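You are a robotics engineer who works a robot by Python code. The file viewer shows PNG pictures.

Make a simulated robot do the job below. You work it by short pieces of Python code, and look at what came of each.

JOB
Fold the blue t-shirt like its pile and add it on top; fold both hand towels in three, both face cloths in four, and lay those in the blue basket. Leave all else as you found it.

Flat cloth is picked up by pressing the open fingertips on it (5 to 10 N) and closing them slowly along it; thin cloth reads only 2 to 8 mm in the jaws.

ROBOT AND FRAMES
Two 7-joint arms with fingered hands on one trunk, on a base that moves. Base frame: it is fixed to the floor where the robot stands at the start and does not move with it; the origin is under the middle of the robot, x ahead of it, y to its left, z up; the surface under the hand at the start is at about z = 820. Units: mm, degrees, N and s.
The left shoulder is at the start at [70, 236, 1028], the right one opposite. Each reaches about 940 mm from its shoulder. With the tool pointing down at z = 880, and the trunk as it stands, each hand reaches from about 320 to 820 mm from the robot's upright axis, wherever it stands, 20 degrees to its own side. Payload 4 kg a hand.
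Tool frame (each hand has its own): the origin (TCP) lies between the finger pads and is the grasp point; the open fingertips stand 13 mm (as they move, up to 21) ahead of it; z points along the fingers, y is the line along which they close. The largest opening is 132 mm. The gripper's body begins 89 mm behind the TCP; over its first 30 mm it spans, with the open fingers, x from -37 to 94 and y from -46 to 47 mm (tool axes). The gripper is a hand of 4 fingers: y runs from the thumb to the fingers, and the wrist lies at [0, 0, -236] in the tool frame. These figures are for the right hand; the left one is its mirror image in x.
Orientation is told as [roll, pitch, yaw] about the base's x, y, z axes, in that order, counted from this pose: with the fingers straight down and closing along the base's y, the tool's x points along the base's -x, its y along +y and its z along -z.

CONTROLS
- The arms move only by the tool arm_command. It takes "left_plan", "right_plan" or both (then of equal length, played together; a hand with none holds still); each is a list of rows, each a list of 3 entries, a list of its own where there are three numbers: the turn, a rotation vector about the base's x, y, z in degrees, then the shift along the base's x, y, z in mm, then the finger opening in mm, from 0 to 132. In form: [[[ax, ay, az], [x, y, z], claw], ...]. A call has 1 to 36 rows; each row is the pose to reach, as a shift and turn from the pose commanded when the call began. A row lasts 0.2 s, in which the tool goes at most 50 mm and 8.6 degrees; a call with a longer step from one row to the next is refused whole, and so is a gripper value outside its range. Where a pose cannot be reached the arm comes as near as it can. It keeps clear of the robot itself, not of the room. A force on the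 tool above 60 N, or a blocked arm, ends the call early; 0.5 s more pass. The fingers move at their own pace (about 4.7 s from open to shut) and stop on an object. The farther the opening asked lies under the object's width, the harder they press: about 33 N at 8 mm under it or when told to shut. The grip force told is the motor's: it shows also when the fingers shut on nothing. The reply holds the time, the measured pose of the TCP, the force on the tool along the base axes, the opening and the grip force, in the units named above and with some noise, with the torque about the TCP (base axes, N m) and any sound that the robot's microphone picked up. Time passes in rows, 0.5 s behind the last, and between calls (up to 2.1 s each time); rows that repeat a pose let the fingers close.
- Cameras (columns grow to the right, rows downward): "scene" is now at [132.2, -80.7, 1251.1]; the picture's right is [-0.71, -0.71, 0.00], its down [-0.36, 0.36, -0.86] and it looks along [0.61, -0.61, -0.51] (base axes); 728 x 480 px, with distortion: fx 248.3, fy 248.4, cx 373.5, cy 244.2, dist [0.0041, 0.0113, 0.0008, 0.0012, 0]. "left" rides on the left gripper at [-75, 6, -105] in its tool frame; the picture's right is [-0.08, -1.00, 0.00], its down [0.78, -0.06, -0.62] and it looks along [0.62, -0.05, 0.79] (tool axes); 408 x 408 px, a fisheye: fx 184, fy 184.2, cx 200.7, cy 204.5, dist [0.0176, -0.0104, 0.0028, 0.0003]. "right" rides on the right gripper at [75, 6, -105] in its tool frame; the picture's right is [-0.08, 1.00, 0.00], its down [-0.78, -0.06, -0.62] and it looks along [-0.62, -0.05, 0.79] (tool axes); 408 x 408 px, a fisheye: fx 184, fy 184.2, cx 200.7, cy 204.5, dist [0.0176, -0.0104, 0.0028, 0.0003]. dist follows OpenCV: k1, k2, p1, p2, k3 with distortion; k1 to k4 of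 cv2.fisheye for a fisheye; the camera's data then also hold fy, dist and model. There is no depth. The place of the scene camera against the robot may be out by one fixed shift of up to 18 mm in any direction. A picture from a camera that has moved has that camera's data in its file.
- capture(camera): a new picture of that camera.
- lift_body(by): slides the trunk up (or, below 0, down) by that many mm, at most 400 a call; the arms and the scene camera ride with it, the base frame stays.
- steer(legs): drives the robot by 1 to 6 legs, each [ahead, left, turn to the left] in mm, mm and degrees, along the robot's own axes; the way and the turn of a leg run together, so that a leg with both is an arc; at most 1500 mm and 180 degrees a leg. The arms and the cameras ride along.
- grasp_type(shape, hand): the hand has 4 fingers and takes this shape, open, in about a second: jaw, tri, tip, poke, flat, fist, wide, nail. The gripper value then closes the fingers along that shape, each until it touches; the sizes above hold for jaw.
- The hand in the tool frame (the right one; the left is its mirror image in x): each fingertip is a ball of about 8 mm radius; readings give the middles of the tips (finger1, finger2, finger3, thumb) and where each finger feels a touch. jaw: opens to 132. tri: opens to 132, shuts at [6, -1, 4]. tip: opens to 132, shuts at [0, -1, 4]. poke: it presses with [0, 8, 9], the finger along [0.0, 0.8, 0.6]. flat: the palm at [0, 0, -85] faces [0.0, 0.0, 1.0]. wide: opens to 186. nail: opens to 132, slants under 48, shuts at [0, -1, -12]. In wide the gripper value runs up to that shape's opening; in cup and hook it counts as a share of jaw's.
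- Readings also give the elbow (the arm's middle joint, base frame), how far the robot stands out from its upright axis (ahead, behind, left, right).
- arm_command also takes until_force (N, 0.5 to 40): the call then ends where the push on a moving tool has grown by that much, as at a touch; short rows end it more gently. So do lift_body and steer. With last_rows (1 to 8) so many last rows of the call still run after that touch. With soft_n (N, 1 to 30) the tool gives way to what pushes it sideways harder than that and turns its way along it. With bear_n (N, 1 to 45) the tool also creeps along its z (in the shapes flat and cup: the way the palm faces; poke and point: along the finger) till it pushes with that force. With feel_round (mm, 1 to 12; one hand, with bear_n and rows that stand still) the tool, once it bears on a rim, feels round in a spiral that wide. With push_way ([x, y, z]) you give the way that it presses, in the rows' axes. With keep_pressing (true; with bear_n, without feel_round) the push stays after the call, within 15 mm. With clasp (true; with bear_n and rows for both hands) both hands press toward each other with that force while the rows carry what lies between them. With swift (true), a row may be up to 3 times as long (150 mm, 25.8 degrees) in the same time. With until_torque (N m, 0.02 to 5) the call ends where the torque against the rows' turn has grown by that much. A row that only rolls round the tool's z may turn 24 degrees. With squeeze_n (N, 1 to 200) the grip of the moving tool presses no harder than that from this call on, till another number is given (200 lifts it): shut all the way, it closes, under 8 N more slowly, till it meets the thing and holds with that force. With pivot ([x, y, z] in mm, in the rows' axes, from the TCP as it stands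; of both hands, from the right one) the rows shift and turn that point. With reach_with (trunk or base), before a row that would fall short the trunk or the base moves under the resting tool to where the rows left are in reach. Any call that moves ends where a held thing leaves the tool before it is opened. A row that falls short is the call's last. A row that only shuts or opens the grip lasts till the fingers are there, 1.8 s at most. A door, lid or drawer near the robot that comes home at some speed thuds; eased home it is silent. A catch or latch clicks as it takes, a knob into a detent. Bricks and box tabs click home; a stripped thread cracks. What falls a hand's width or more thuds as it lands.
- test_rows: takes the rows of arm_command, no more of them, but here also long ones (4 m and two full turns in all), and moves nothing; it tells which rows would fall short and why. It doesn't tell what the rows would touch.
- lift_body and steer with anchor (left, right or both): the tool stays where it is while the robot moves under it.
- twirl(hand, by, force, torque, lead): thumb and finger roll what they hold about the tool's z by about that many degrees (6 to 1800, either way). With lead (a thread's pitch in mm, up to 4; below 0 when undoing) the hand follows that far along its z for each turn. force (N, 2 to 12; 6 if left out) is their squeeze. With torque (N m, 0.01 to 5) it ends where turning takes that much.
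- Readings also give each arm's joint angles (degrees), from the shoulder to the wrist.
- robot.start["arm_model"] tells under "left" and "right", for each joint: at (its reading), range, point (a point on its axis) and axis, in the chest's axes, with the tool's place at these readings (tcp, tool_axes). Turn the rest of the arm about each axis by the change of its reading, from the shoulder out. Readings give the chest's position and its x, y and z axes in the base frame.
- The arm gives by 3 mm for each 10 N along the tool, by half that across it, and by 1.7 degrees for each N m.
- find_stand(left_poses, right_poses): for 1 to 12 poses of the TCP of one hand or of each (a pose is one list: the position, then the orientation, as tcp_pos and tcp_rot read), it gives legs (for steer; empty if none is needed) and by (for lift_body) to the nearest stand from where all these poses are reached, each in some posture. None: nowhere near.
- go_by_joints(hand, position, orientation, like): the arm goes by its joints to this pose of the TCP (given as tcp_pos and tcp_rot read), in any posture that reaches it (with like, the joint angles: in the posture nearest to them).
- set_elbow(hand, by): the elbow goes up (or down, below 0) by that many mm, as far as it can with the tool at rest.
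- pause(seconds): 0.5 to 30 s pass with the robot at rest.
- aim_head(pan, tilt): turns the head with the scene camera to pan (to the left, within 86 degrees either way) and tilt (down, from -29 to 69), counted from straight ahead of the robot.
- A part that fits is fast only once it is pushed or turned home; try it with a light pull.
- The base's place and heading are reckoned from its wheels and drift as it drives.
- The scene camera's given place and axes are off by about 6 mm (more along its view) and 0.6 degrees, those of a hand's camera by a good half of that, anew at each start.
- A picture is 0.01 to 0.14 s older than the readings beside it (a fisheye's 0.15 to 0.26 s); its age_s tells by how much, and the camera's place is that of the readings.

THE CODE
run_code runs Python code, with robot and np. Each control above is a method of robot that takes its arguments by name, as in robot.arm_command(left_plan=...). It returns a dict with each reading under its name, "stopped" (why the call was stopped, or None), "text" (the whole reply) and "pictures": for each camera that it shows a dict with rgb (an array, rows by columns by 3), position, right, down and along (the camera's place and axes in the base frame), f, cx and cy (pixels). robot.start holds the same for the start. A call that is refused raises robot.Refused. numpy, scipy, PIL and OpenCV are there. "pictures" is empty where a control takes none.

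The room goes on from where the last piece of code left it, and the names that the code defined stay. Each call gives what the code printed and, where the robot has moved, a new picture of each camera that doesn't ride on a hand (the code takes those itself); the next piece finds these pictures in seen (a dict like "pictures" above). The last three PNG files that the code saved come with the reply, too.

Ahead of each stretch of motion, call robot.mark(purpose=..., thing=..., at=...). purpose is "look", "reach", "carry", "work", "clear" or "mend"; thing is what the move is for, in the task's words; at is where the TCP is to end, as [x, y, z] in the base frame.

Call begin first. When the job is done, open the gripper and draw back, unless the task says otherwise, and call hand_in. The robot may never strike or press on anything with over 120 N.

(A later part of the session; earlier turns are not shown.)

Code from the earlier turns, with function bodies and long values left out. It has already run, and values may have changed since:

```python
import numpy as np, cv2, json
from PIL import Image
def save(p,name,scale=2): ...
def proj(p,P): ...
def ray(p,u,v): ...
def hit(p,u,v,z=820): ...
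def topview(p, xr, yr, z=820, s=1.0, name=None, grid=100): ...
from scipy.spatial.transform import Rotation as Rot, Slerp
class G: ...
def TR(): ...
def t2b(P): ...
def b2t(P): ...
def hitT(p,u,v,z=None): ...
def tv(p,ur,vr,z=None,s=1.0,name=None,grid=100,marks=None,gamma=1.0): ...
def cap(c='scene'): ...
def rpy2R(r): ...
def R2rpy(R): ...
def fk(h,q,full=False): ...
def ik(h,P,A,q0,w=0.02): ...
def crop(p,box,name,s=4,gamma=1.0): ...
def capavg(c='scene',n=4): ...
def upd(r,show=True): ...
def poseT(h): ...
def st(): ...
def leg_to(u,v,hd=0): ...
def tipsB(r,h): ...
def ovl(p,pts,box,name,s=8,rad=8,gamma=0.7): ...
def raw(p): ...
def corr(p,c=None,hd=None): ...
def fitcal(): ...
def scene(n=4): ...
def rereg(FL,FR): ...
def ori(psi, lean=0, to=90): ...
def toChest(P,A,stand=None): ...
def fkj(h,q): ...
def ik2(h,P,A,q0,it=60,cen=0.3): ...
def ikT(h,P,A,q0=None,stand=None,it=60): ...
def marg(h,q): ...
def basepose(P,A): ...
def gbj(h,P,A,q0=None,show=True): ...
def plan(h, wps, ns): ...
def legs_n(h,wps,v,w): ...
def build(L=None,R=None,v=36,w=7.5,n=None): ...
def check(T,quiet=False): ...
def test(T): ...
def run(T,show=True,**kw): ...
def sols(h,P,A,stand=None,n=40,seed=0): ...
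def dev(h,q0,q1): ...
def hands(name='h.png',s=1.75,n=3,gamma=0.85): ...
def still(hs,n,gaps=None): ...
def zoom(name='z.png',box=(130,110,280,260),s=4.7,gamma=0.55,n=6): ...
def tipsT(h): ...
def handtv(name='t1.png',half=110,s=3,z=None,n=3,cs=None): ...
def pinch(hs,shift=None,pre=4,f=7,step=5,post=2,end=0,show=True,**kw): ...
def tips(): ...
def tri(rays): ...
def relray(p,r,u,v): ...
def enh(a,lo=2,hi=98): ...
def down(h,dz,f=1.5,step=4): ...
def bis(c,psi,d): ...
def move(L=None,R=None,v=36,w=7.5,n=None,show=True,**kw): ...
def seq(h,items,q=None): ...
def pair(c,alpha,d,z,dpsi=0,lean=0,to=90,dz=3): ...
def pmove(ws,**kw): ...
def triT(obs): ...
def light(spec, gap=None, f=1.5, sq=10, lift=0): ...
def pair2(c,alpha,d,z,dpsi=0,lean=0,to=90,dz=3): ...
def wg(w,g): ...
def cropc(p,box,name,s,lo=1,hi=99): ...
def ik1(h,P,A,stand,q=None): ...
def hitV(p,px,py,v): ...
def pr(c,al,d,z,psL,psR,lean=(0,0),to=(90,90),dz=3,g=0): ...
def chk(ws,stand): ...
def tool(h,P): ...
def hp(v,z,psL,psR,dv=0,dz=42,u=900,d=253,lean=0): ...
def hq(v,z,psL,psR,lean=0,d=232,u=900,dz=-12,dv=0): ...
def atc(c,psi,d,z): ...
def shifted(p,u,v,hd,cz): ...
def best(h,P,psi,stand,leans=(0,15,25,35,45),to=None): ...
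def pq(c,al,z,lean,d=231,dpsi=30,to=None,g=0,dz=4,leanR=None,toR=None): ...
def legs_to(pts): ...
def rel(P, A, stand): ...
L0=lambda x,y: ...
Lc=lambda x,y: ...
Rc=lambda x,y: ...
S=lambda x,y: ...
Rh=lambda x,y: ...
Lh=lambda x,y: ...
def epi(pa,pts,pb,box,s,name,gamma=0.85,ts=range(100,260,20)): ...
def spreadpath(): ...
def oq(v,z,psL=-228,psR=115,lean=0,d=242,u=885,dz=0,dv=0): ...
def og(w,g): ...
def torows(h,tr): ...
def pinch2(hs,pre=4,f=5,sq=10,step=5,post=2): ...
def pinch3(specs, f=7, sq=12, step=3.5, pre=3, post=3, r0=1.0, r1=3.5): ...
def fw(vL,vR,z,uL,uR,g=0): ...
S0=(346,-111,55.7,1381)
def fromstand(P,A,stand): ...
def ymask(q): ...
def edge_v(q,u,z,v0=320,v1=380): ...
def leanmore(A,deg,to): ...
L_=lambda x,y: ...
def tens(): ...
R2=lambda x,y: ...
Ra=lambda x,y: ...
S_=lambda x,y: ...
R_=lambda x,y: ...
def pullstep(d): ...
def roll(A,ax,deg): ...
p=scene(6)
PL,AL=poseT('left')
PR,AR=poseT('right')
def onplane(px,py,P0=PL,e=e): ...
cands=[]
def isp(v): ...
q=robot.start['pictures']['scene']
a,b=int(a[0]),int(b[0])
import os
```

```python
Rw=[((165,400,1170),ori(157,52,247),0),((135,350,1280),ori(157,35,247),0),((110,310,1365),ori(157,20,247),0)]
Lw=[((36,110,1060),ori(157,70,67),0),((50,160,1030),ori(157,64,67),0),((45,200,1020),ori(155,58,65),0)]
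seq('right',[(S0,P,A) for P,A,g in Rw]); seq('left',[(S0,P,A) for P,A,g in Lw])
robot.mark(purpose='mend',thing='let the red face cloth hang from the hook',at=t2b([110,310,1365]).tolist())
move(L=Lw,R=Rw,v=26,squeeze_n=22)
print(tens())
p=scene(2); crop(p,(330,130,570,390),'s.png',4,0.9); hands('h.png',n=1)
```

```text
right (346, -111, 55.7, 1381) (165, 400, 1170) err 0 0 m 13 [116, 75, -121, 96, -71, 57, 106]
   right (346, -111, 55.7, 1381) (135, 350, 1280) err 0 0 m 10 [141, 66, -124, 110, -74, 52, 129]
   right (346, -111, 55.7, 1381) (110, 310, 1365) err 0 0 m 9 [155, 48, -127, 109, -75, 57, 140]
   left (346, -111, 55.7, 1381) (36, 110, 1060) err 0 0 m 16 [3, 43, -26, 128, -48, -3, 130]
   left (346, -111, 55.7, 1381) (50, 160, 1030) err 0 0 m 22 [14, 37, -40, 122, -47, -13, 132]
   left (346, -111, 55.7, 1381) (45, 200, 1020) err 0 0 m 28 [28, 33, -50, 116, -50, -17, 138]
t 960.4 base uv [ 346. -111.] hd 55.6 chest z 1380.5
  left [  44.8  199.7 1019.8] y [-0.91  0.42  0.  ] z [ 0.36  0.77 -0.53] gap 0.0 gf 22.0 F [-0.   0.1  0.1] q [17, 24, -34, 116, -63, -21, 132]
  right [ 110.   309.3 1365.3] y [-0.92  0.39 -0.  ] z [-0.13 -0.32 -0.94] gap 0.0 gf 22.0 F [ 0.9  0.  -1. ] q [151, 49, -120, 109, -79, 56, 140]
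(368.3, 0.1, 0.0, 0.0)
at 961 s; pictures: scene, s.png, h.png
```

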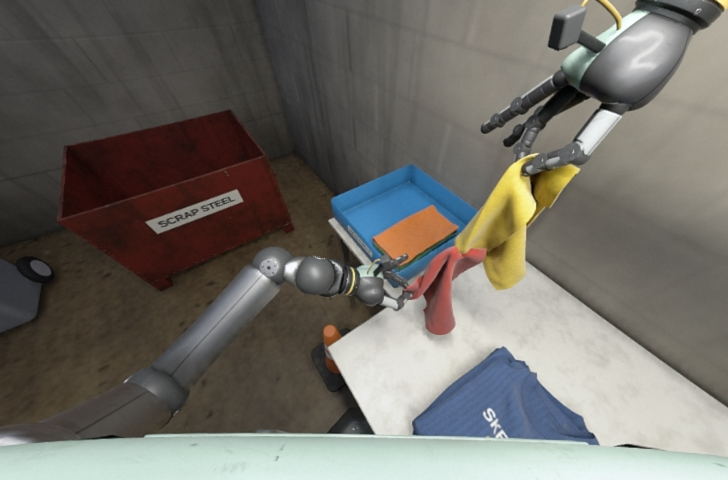

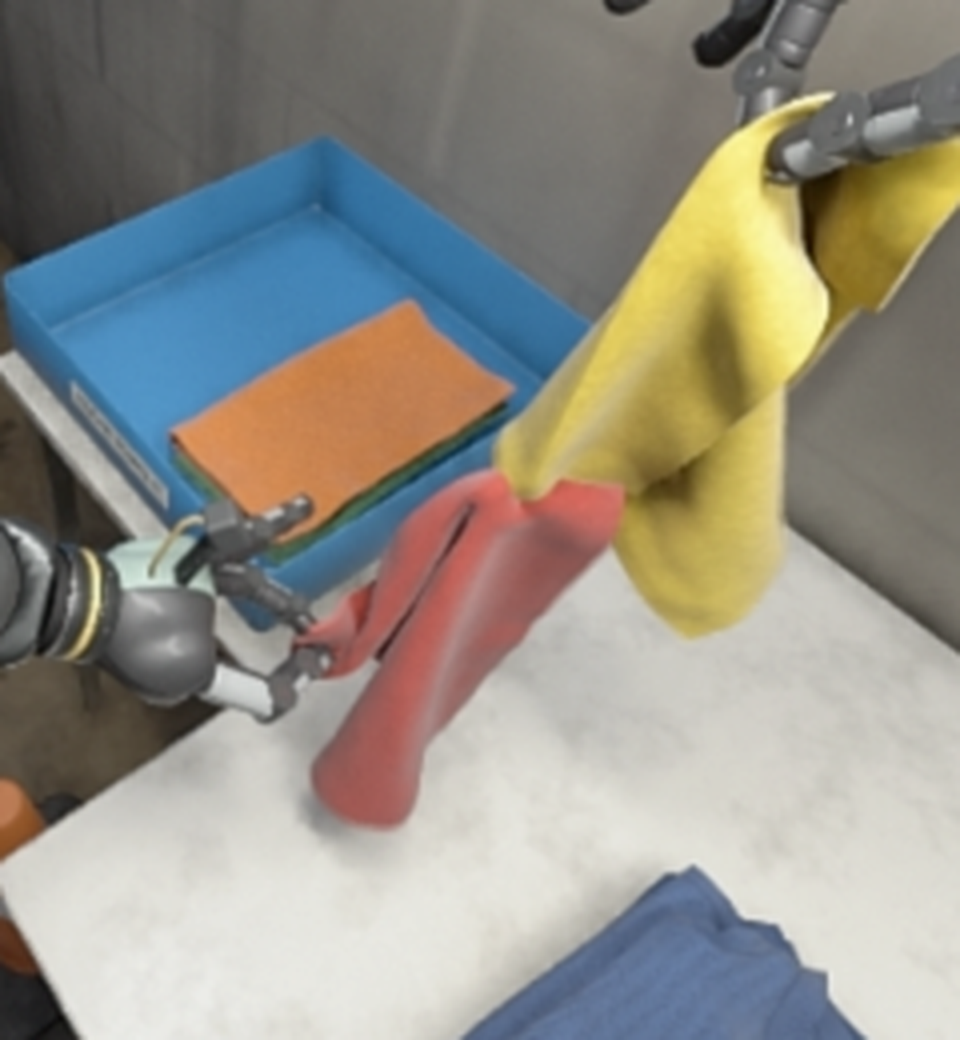

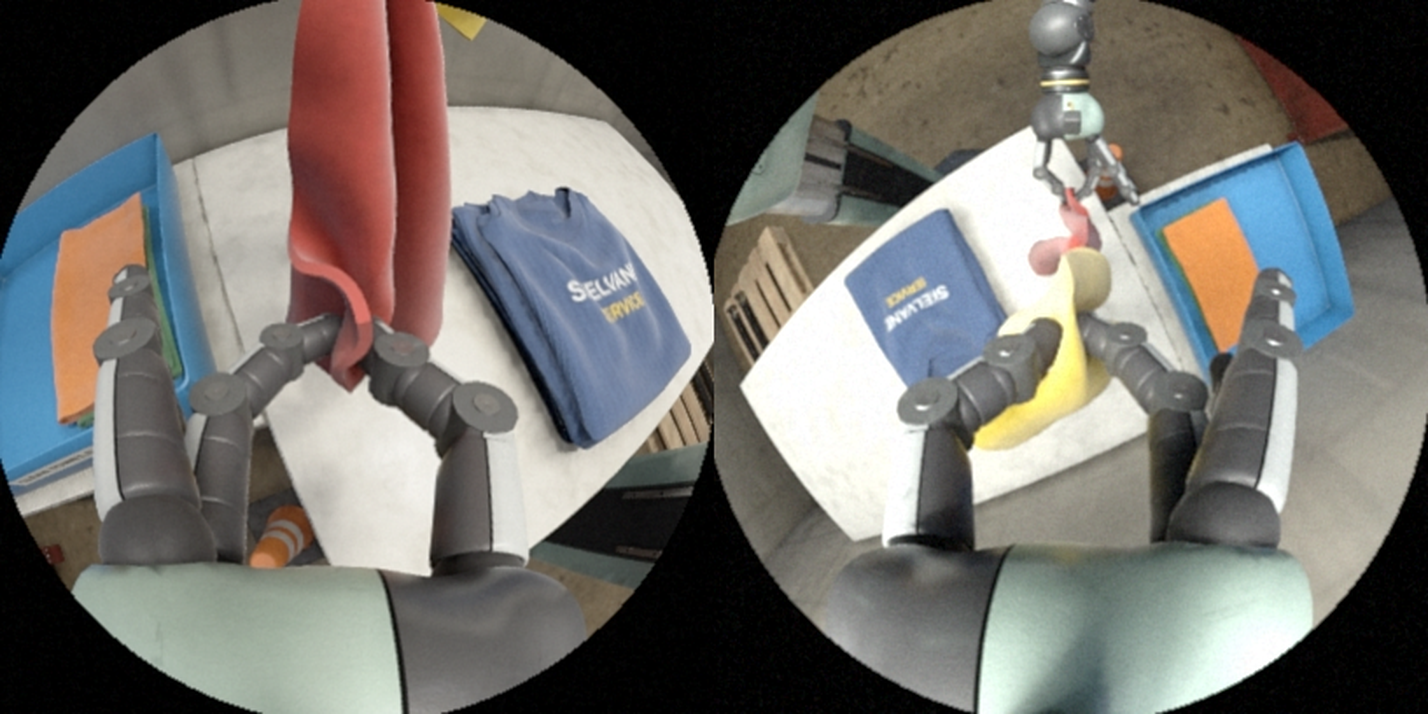

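```python
PL,AL=poseT('left')
robot.mark(purpose='mend',thing='grip the red face cloth opposite the hook',at=t2b([100,240,985]).tolist())
move(L=[(PL,AL,16),(PL+[-8,-30,0],AL,30),((62,150,1000),ori(155,57,65),40)],v=22,n=2)
G.L=capavg('left',3); crop(G.L,(80,0,330,260),'t1.png',4,0.7)
p=scene(2); crop(p,(380,220,510,350),'s.png',8,0.9)
```

```text
t 963.8 base uv [ 346. -111.] hd 55.7 chest z 1380.4
  left [ 61.6 149.3 999.7] y [-0.91  0.42 -0.  ] z [ 0.35  0.76 -0.54] gap 39.2 gf 0.0 F [-0.1  0.5  0.4] q [9, 30, -32, 122, -61, -21, 130]
  right [ 109.4  309.  1365.3] y [-0.92  0.39 -0.  ] z [-0.13 -0.32 -0.94] gap 0.0 gf 22.2 F [ 0.7  0.2 -0.8] q [151, 49, -120, 109, -79, 56, 140]
at 964 s; pictures: scene, t1.png, s.png
```

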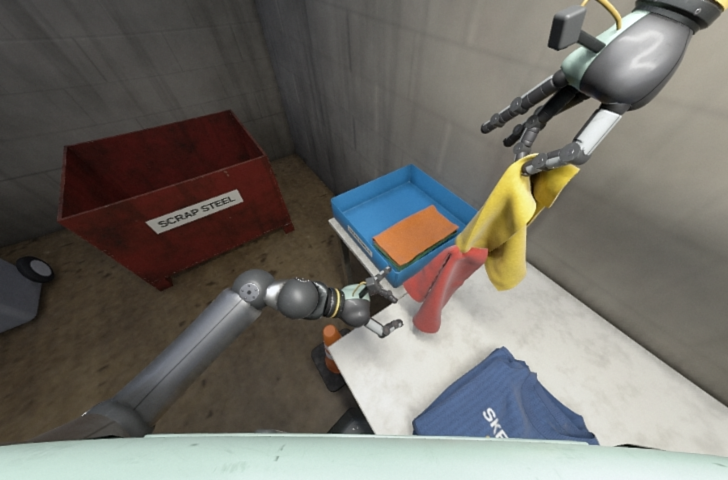

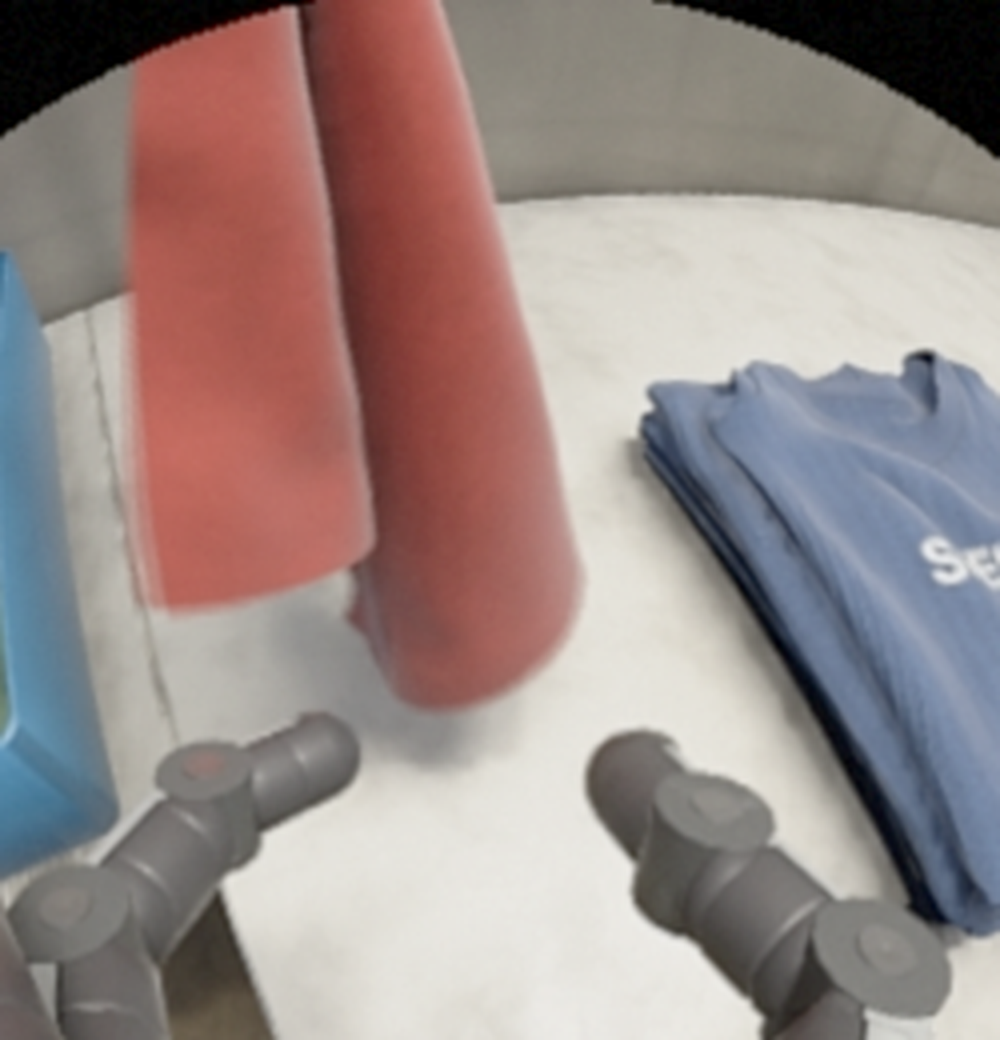

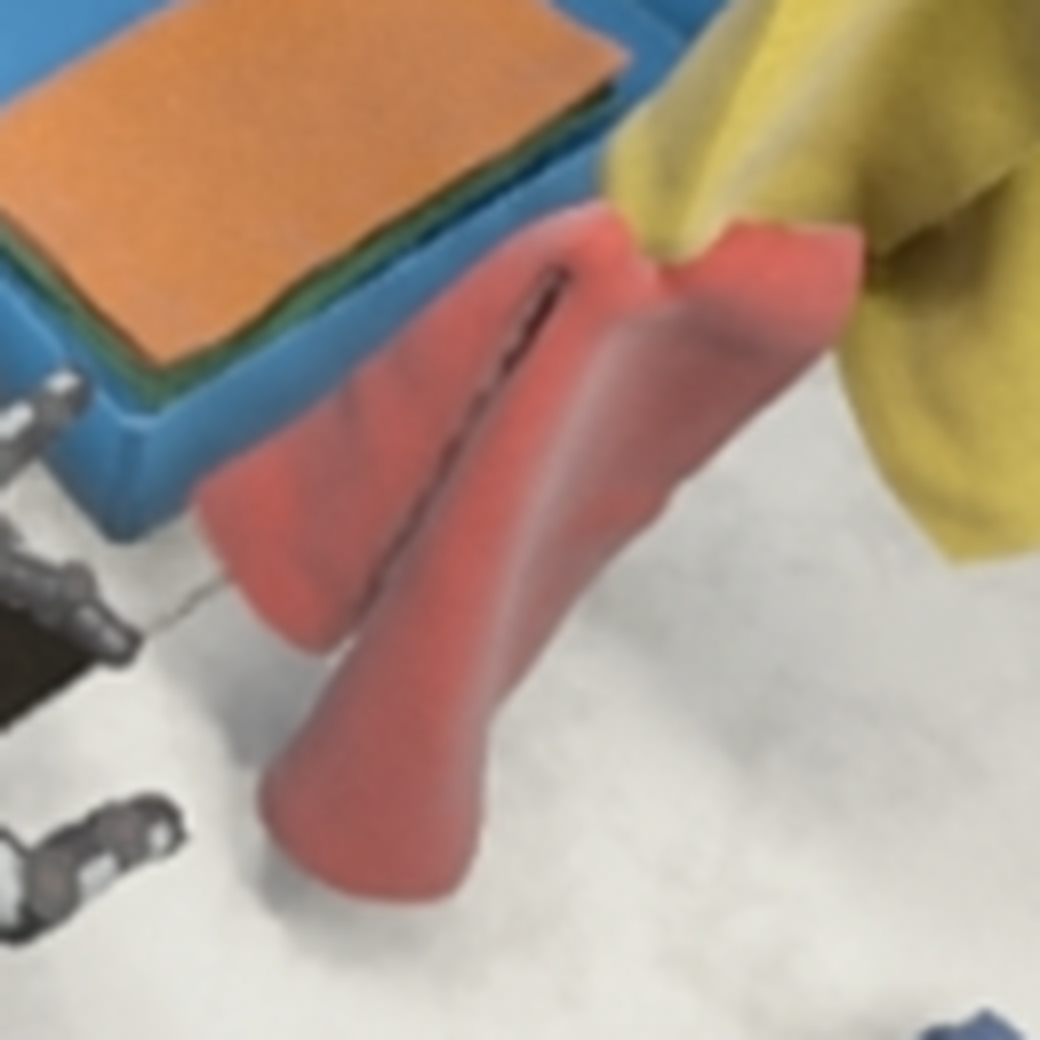

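```python
G.L=capavg('left',2); crop(G.L,(80,0,330,260),'t1.png',4,0.7)
p=scene(2); crop(p,(380,220,510,350),'s.png',8,0.9)
S_=lambda x,y:(p,380+x/8-.5,220+y/8-.5); L_=lambda x,y:(G.L,80+x/4-.5,y/4-.5)
print(triT([S_(262,800),L_(425,710)]),triT([S_(470,870),L_(583,580)]),b2t(G.L['position']).round())
c=b2t(G.L['position'])
for x,y in ((410,150),(435,300),(450,400)):
    a=hitT(G.L,*L_(x,y)[1:],900.); d=a-c; print([(c+d*(v-c[1])/d[1]).round().tolist() for v in (220,240,260,280)])
```

```text
(array([ 77., 217., 893.]), [1.8, 1.8]) (array([141., 243., 917.]), [5.1, 5.1]) [  36.  108. 1119.]
[[74.0, 220.0, 1077.0], [80.0, 240.0, 1070.0], [87.0, 260.0, 1063.0], [94.0, 280.0, 1055.0]]
[[78.0, 220.0, 1048.0], [86.0, 240.0, 1035.0], [93.0, 260.0, 1022.0], [101.0, 280.0, 1009.0]]
[[82.0, 220.0, 1023.0], [90.0, 240.0, 1006.0], [98.0, 260.0, 989.0], [107.0, 280.0, 971.0]]
at 966 s; pictures: t1.png, s.png
```

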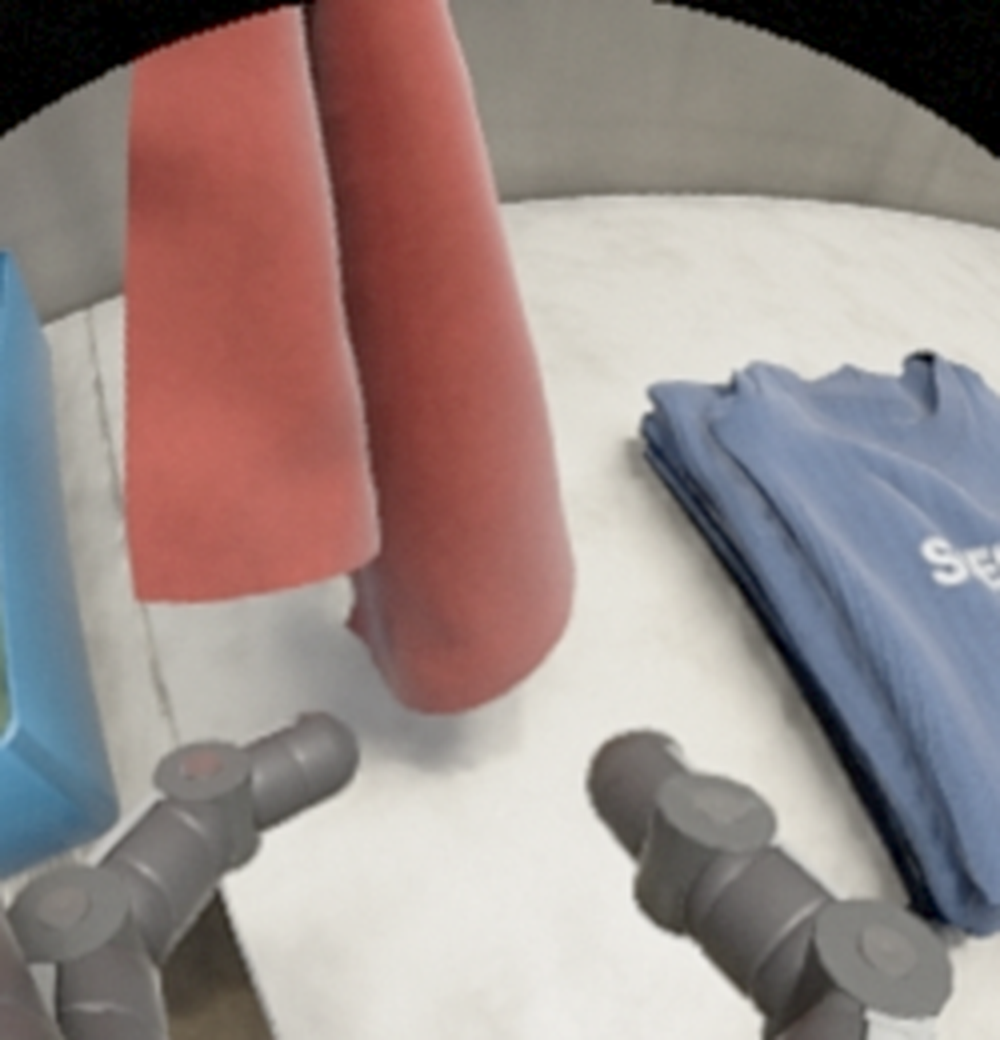

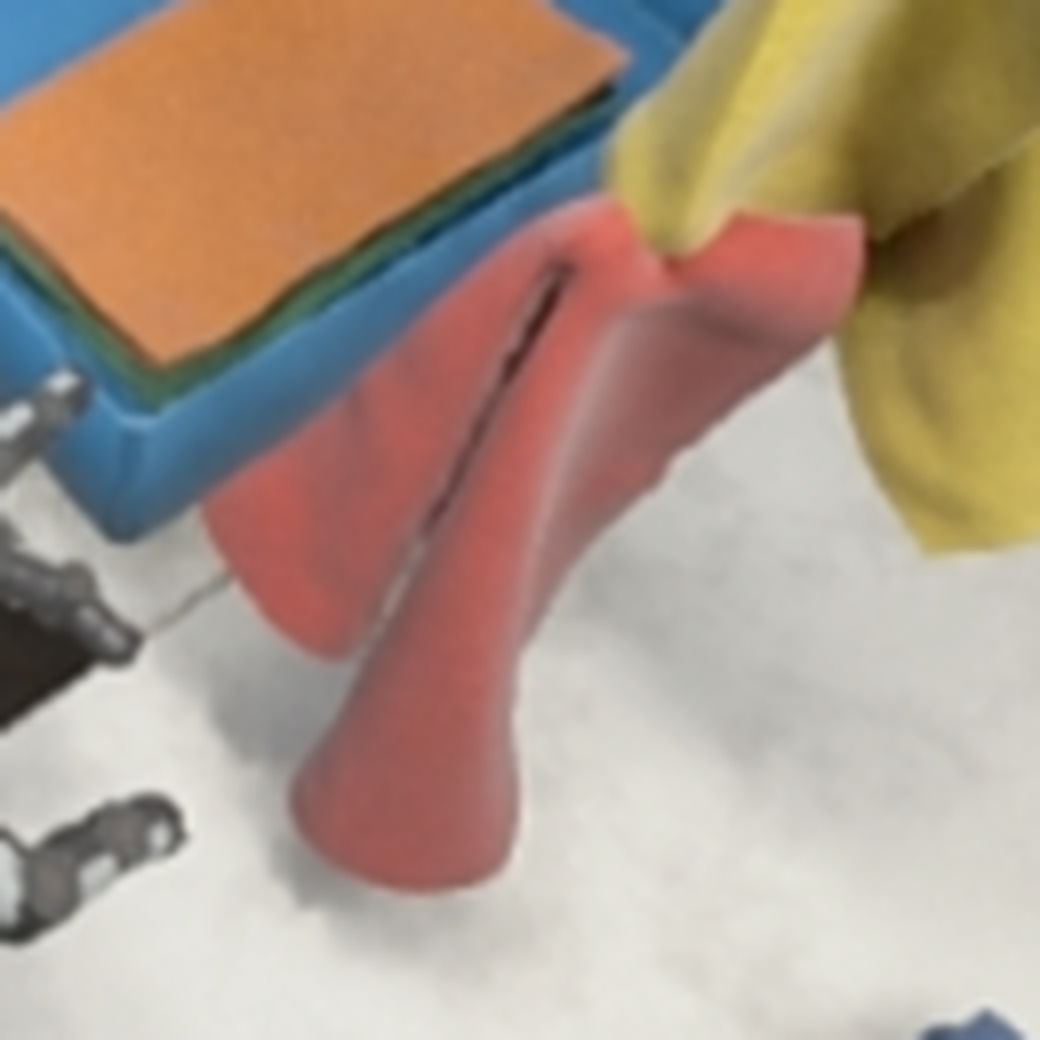

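```python
A=ori(160,57,70); Pg=np.array([104,266,950.])
move(L=[((84,205,958),A,62),(Pg,A,60)],v=20,show=False)
G.L0=capavg('left',1)
move(L=[(Pg,A,0)],n=13,squeeze_n=22)
G.L=capavg('left',2)
a=np.hstack([G.L0['rgb'][40:270,110:290],G.L['rgb'][40:270,110:290]]); a=(255*(a/255.)**0.7).astype(np.uint8)
Image.fromarray(a).resize((1440,920),Image.LANCZOS).save('t1.png')
```

```text
t 972.8 base uv [ 346. -111.] hd 55.7 chest z 1380.3
  left [103.9 266.3 950.2] y [-0.94  0.34  0.  ] z [ 0.28  0.79 -0.55] gap 12.8 gf 21.6 F [-0.   0.3  0.3] q [10, 12, -42, 105, -46, -33, 115]
  right [ 110.3  309.3 1365.2] y [-0.92  0.39 -0.  ] z [-0.13 -0.32 -0.94] gap 0.0 gf 21.5 F [ 0.7 -0.1 -0.9] q [151, 49, -120, 109, -79, 56, 140]
at 973 s; pictures: scene, t1.png
```

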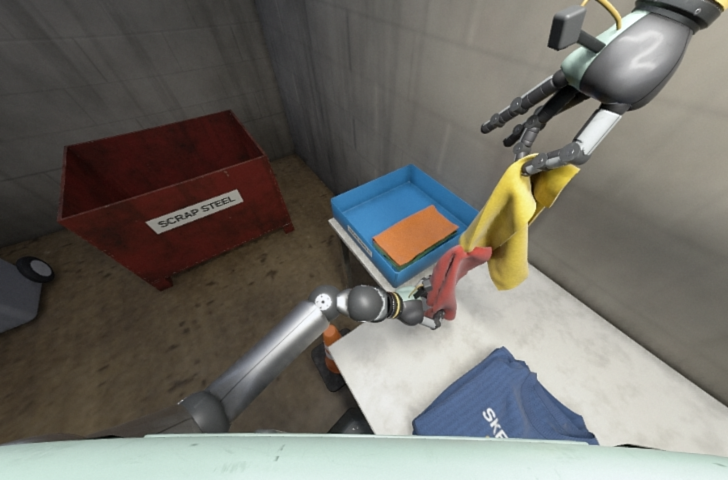

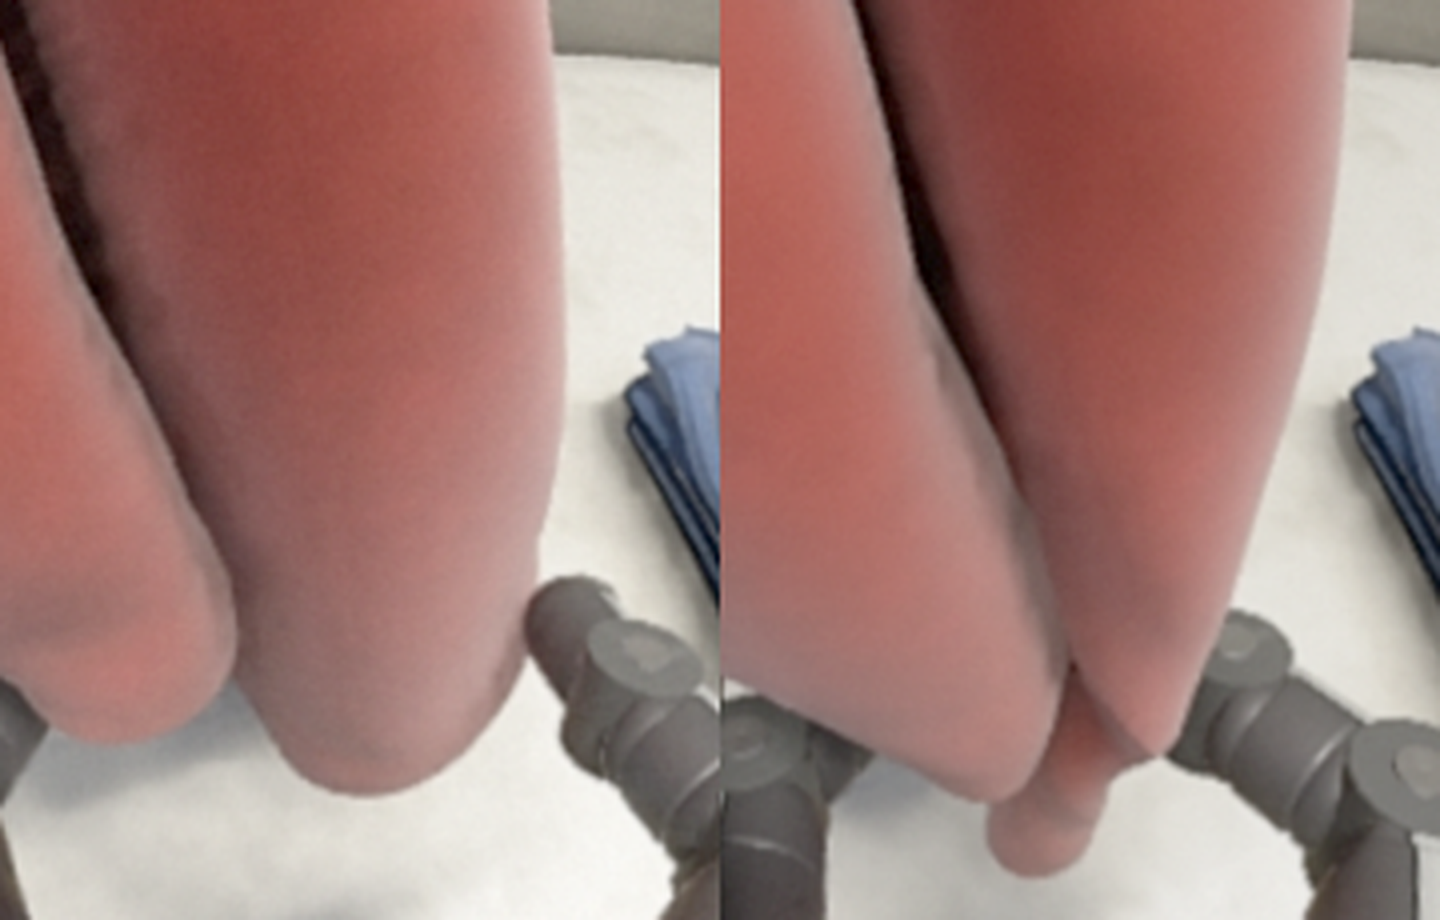

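```python
st(); print(tens())
p=scene(3); G.S=p
Image.fromarray(p['rgb']).resize((1456,960),Image.LANCZOS).save('s.png')
hands('h.png')
print(G.r['text'][:1500])
```

```text
t 972.8 base uv [ 346. -111.] hd 55.7 chest z 1380.3
  left [103.9 266.3 950.2] y [-0.94  0.34  0.  ] z [ 0.28  0.79 -0.55] gap 12.8 gf 21.6 F [-0.   0.3  0.3] q [10, 12, -42, 105, -46, -33, 115]
  right [ 110.3  309.3 1365.2] y [-0.92  0.39 -0.  ] z [-0.13 -0.32 -0.94] gap 0.0 gf 21.5 F [ 0.7 -0.1 -0.9] q [151, 49, -120, 109, -79, 56, 140]
(417.3, 0.3, 12.8, 0.0)
time_s: 972.8
left_tcp_pos: [765.1, -302.1, 950.2]
left_tcp_rot: [0.5, -56.9, -41.4]
left_force: [0.3, -0.1, 0.3]
left_wrist_torque: [0.03, 0.07, -0.02]
left_finger_gap: 12.8
left_gripper_force: 21.6
left_shape: tip
left_fingertips: [[-23.3, 79.5, 3.3], [-0.2, 6.9, 1.4], [22.9, 78.5, 4.1], [0.5, -12.6, 1.3]]
left_joint angles: [10.3, 12.3, -42.1, 104.6, -46.2, -33.4, 114.9]
left_elbow: [290.0, -67.1, 1046.0]
right_tcp_pos: [802.8, -323.6, 1365.2]
right_tcp_rot: [-0.2, 20.1, -44.5]
right_force: [-0.3, -0.6, -0.9]
right_wrist_torque: [0.12, -0.03, -0.02]
right_finger_gap: 0.0
right_gripper_force: 21.5
right_shape: tip
right_fingertips: [[23.3, 88.1, -0.7], [-0.2, 11.2, 8.6], [-22.9, 77.9, 4.5], [0.7, -4.9, 2.8]]
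right_joint angles: [151.2, 49.1, -120.1, 109.4, -79.0, 55.5, 140.4]
right_elbow: [765.9, -674.0, 1590.0]
left joints allow a turn about the tool's z of: [350.0, -70.0]
trunk travel left (down, up): [-860.0, 80.0]
robot x, y, heading: [325.9, -391.7, 34.5]
stands out: [530.0, 290.0, 360.0, 560.0]
chest position: [330.2, -391.8, 1380.3]
chest axes: [[0.8246, 0.5657, -0.0026], [-0.5657, 0.8246, 0.0011], [0.0028, 0.0006, 1.0]]
head pan, tilt: [0.0, 51.0]
at 973 s; pictures: s.png, h.png
```

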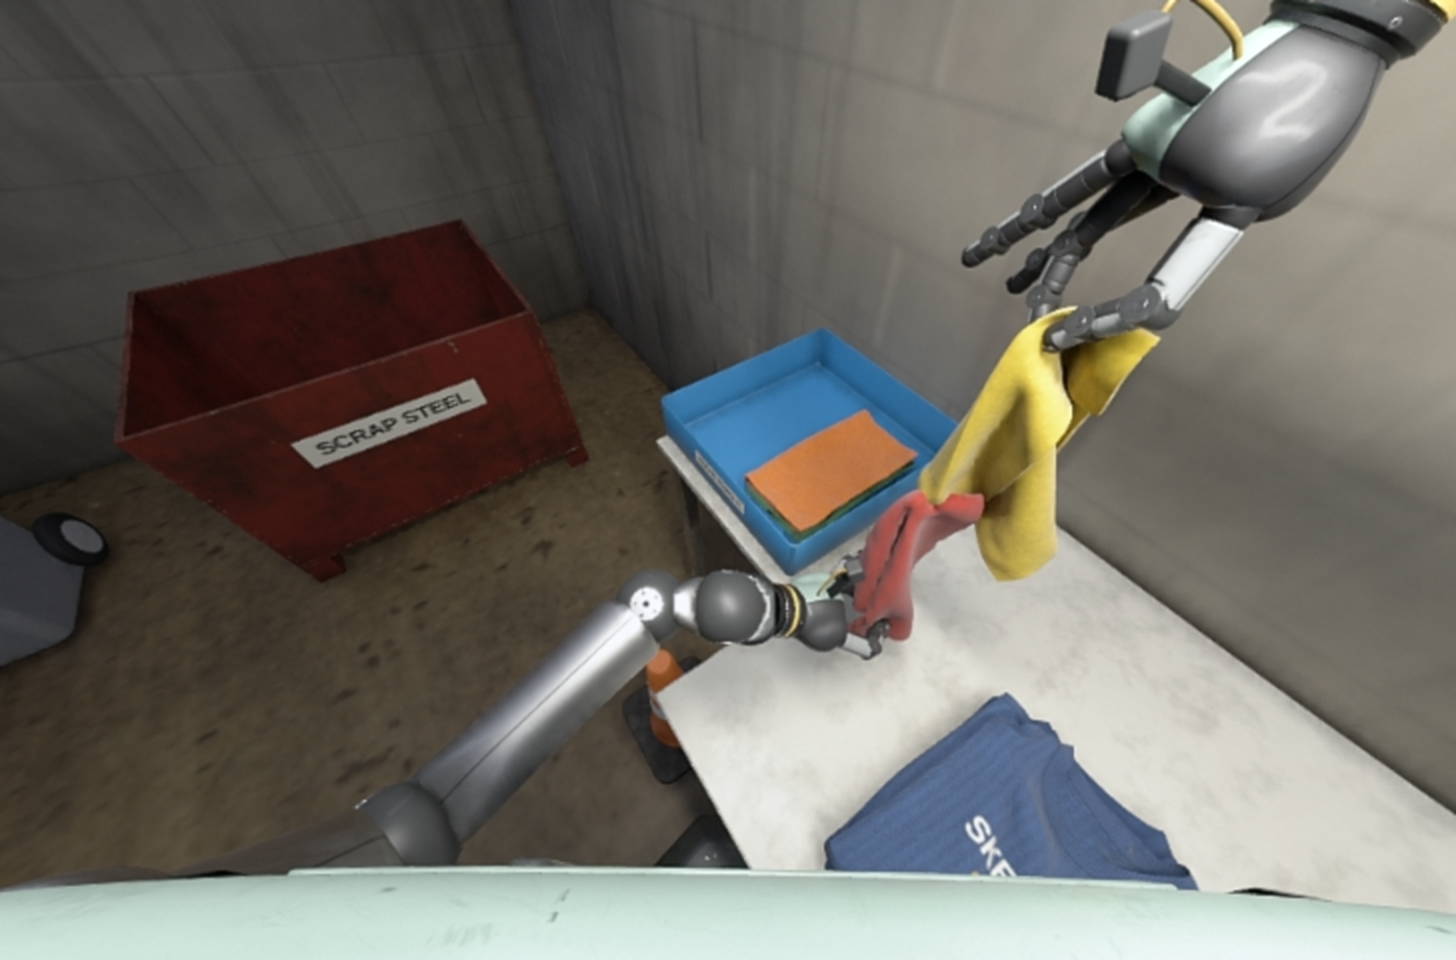

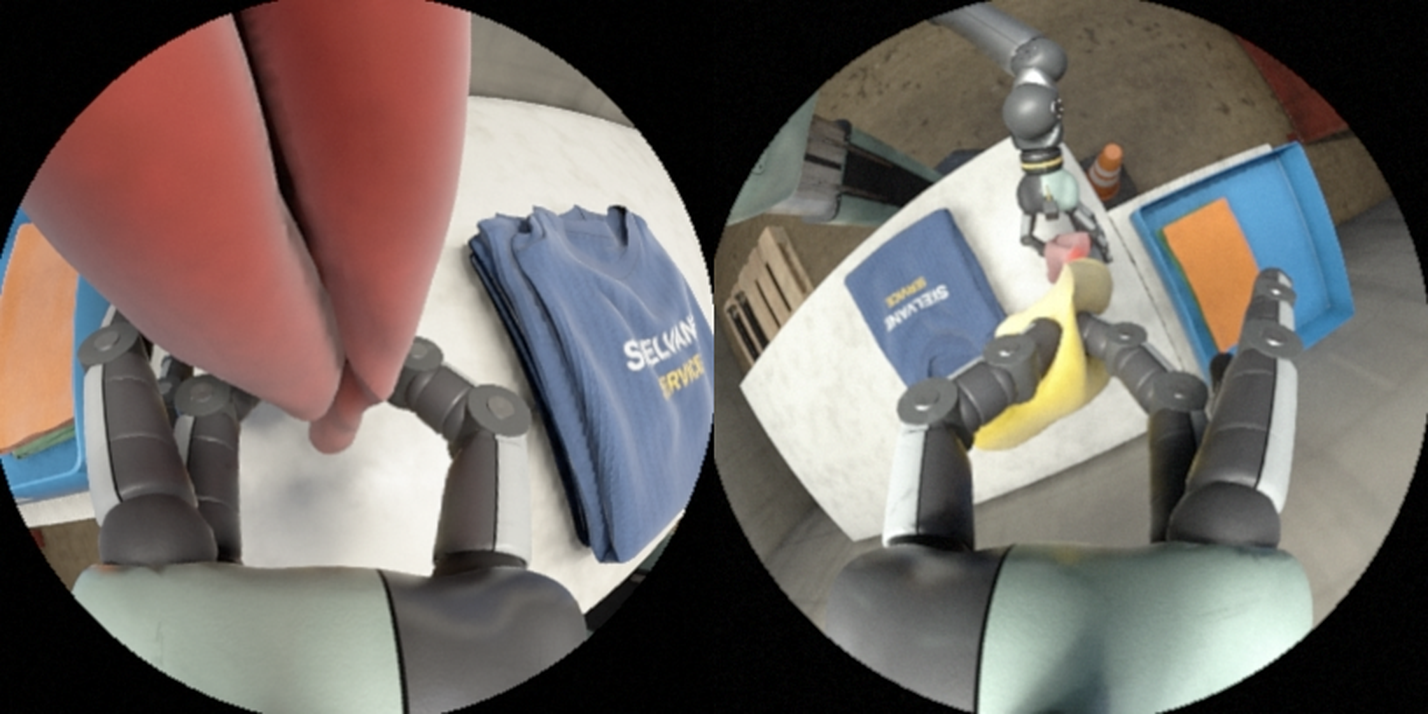

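```python
robot.mark(purpose='mend',thing='snagged face cloths',at=t2b((110,311,1385)).tolist())
for k in range(6):
    r=pullstep(10)
    T_=tens()[1]
    if r['stopped'] or abs(T_)>14: break
p=scene(2); G.S=p
Image.fromarray(p['rgb']).crop((380,80,640,380)).resize((1040,1200),Image.LANCZOS).save('s.png')
```

```text
(427.7, 0.6, 13.0, 0.0) None
(437.3, 1.1, 13.0, 0.0) None
(447.5, 2.4, 12.8, 0.0) None
(455.3, 3.5, 12.8, 0.0) None
(463.7, 6.2, 12.8, 0.0) None
(471.2, 9.5, 13.0, 0.0) None
at 977 s; pictures: scene, s.png
```

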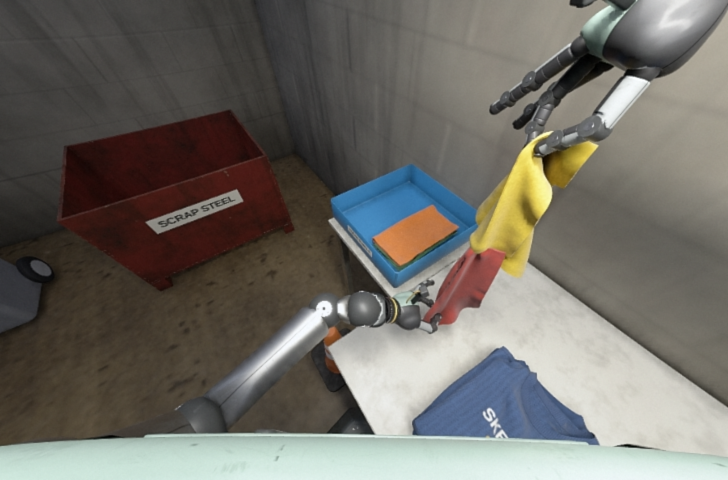

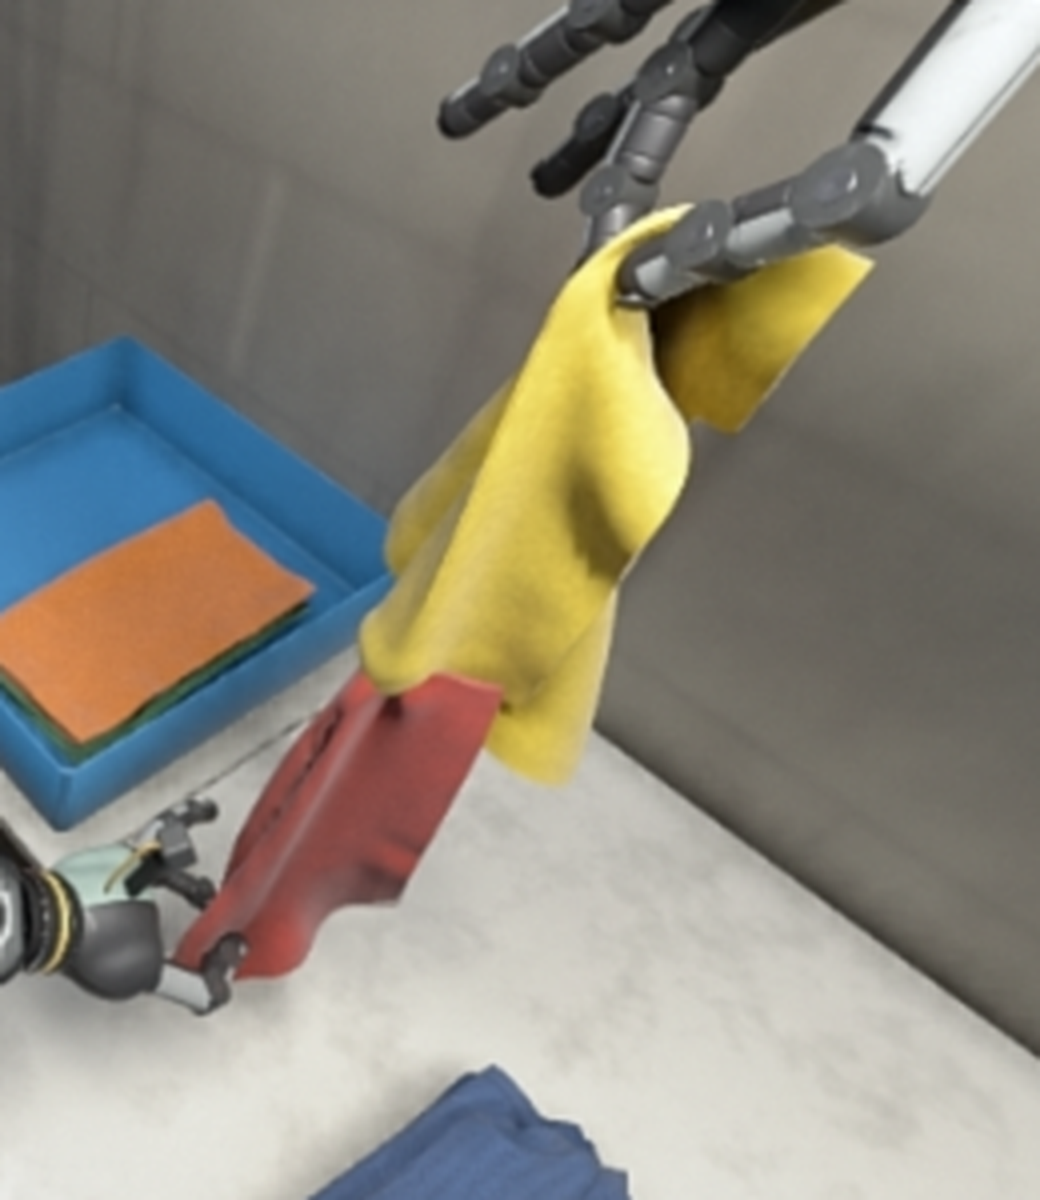

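```python
PL,AL_=poseT('left'); PR,AR_=poseT('right')
def pullstep(d,**kw):
    PL,AL_=poseT('left'); PR,AR_=poseT('right'); e=(PR-PL)/np.linalg.norm(PR-PL); n=int(np.ceil(abs(d)/10))
    r=run({'left':[(PL-e*d/2*(i+1)/n,AL_,0) for i in range(n)],'right':[(PR+e*d/2*(i+1)/n,AR_,0) for i in range(n)]},False,**kw); print(tens(),r['stopped']); return r
last=9.5
for k in range(8):
    r=pullstep(10,squeeze_n=33)
    T_=tens()[1]
    if r['stopped'] or abs(T_)>28 or T_<last-3: break
    last=T_
st()
p=scene(2); G.S=p
Image.fromarray(p['rgb']).crop((380,80,640,380)).resize((1040,1200),Image.LANCZOS).save('s.png')
hands()
```

```text
(477.6, 13.7, 12.5, 0.0) None
(484.7, 17.2, 12.8, 0.0) None
(491.4, 21.9, 13.0, 0.0) None
(496.9, 26.9, 13.2, 0.0) None
(502.7, 31.5, 13.2, 0.0) None
t 982.8 base uv [ 346. -111.] hd 55.7 chest z 1380.5
  left [101.6 264.4 911.3] y [-0.94  0.34  0.01] z [ 0.28  0.8  -0.52] gap 13.2 gf 32.8 F [ 0.1  3.4 31.3] q [8, 13, -43, 99, -41, -28, 107]
  right [ 110.4  314.5 1411.4] y [-0.92  0.4  -0.01] z [-0.13 -0.31 -0.94] gap 0.0 gf 33.2 F [  0.5  -2.8 -31.9] q [159, 42, -128, 102, -80, 64, 134]
at 984 s; pictures: scene, s.png, h.png
```

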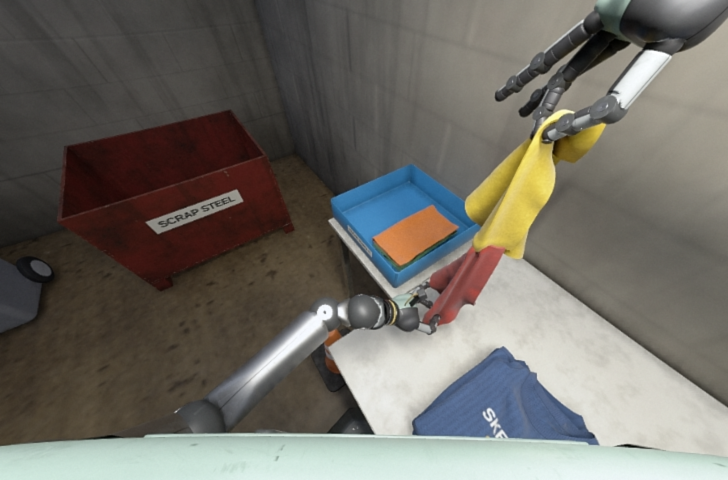

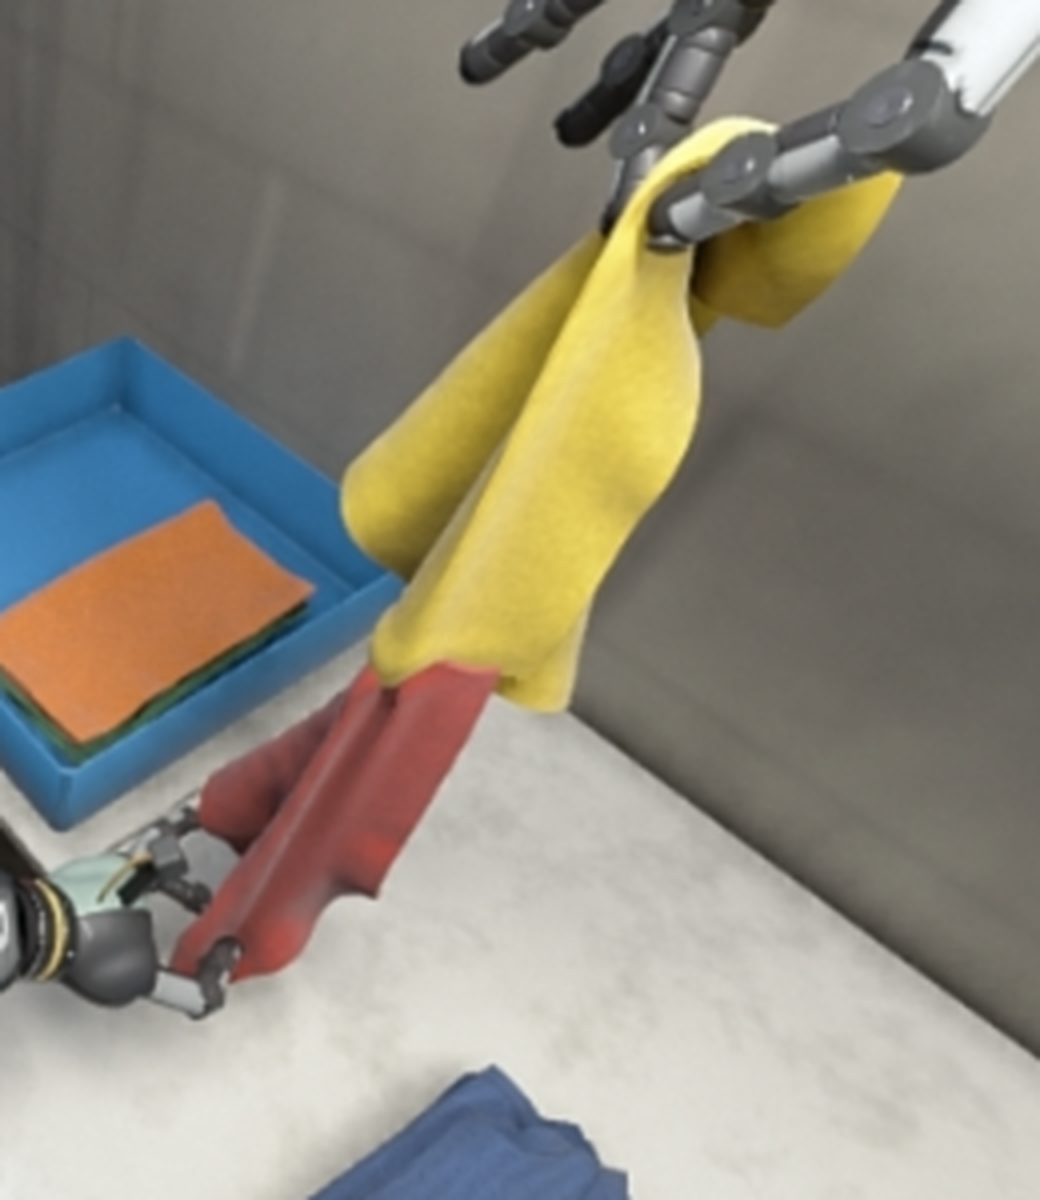

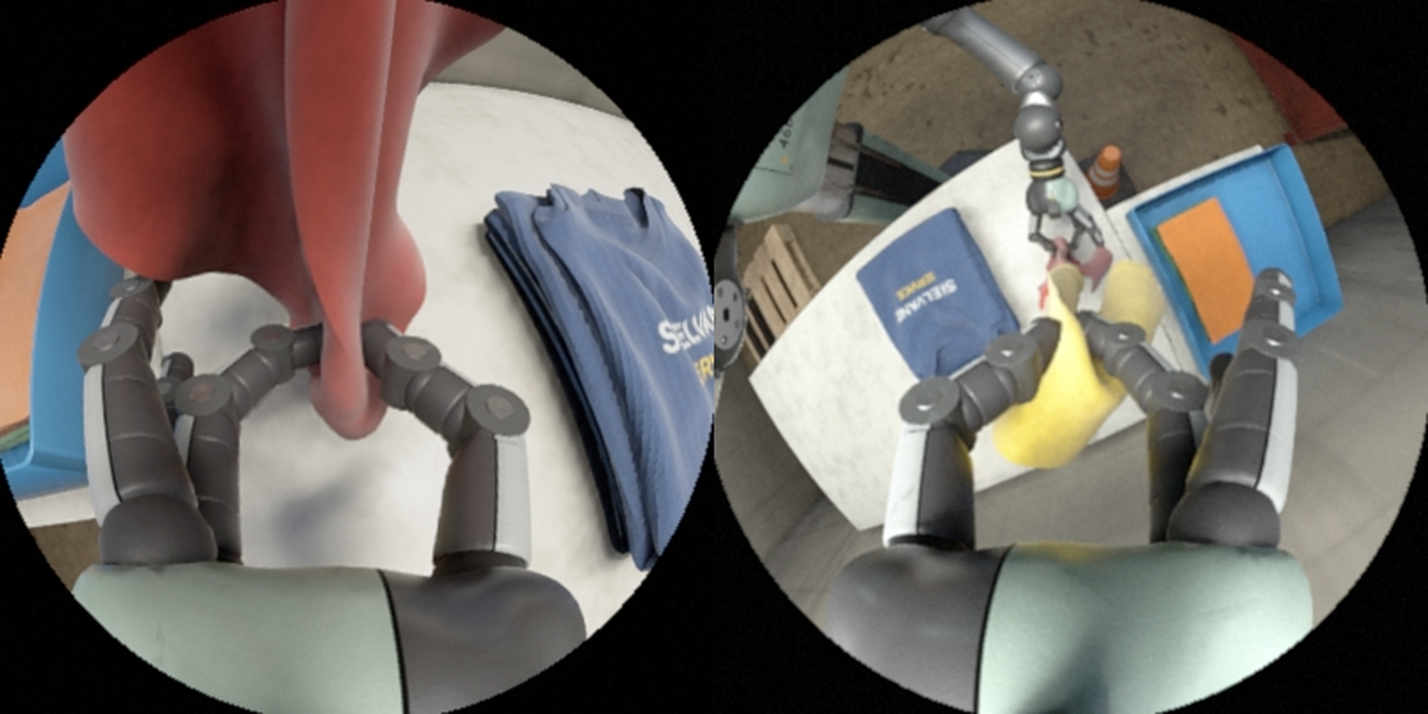

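```python
last=31.5
for k in range(6):
    r=pullstep(10,squeeze_n=200)
    T_=tens()[1]
    if r['stopped'] or abs(T_)>47 or T_<last-3: break
    last=T_
st()
p=scene(2); G.S=p
Image.fromarray(p['rgb']).crop((380,80,640,380)).resize((1040,1200),Image.LANCZOS).save('s.png')
```

```text
(507.8, 36.9, 13.4, 0.0) None
(512.5, 41.5, 13.9, 0.0) None
(518.0, 47.0, 14.5, 0.0) None
(525.3, 50.7, 15.0, 0.0) None
t 986.9 base uv [ 346. -111.] hd 55.7 chest z 1381.0
  left [100.7 265.7 901.8] y [-0.94  0.34  0.02] z [ 0.28  0.81 -0.51] gap 15.0 gf 33.4 F [ 0.5  5.1 50.4] q [8, 13, -43, 97, -39, -25, 105]
  right [ 111.5  315.5 1424.6] y [-0.92  0.39 -0.01] z [-0.12 -0.31 -0.94] gap 0.0 gf 33.1 F [  0.3  -4.7 -50.6] q [162, 39, -133, 100, -79, 67, 132]
at 987 s; pictures: scene, s.png
```

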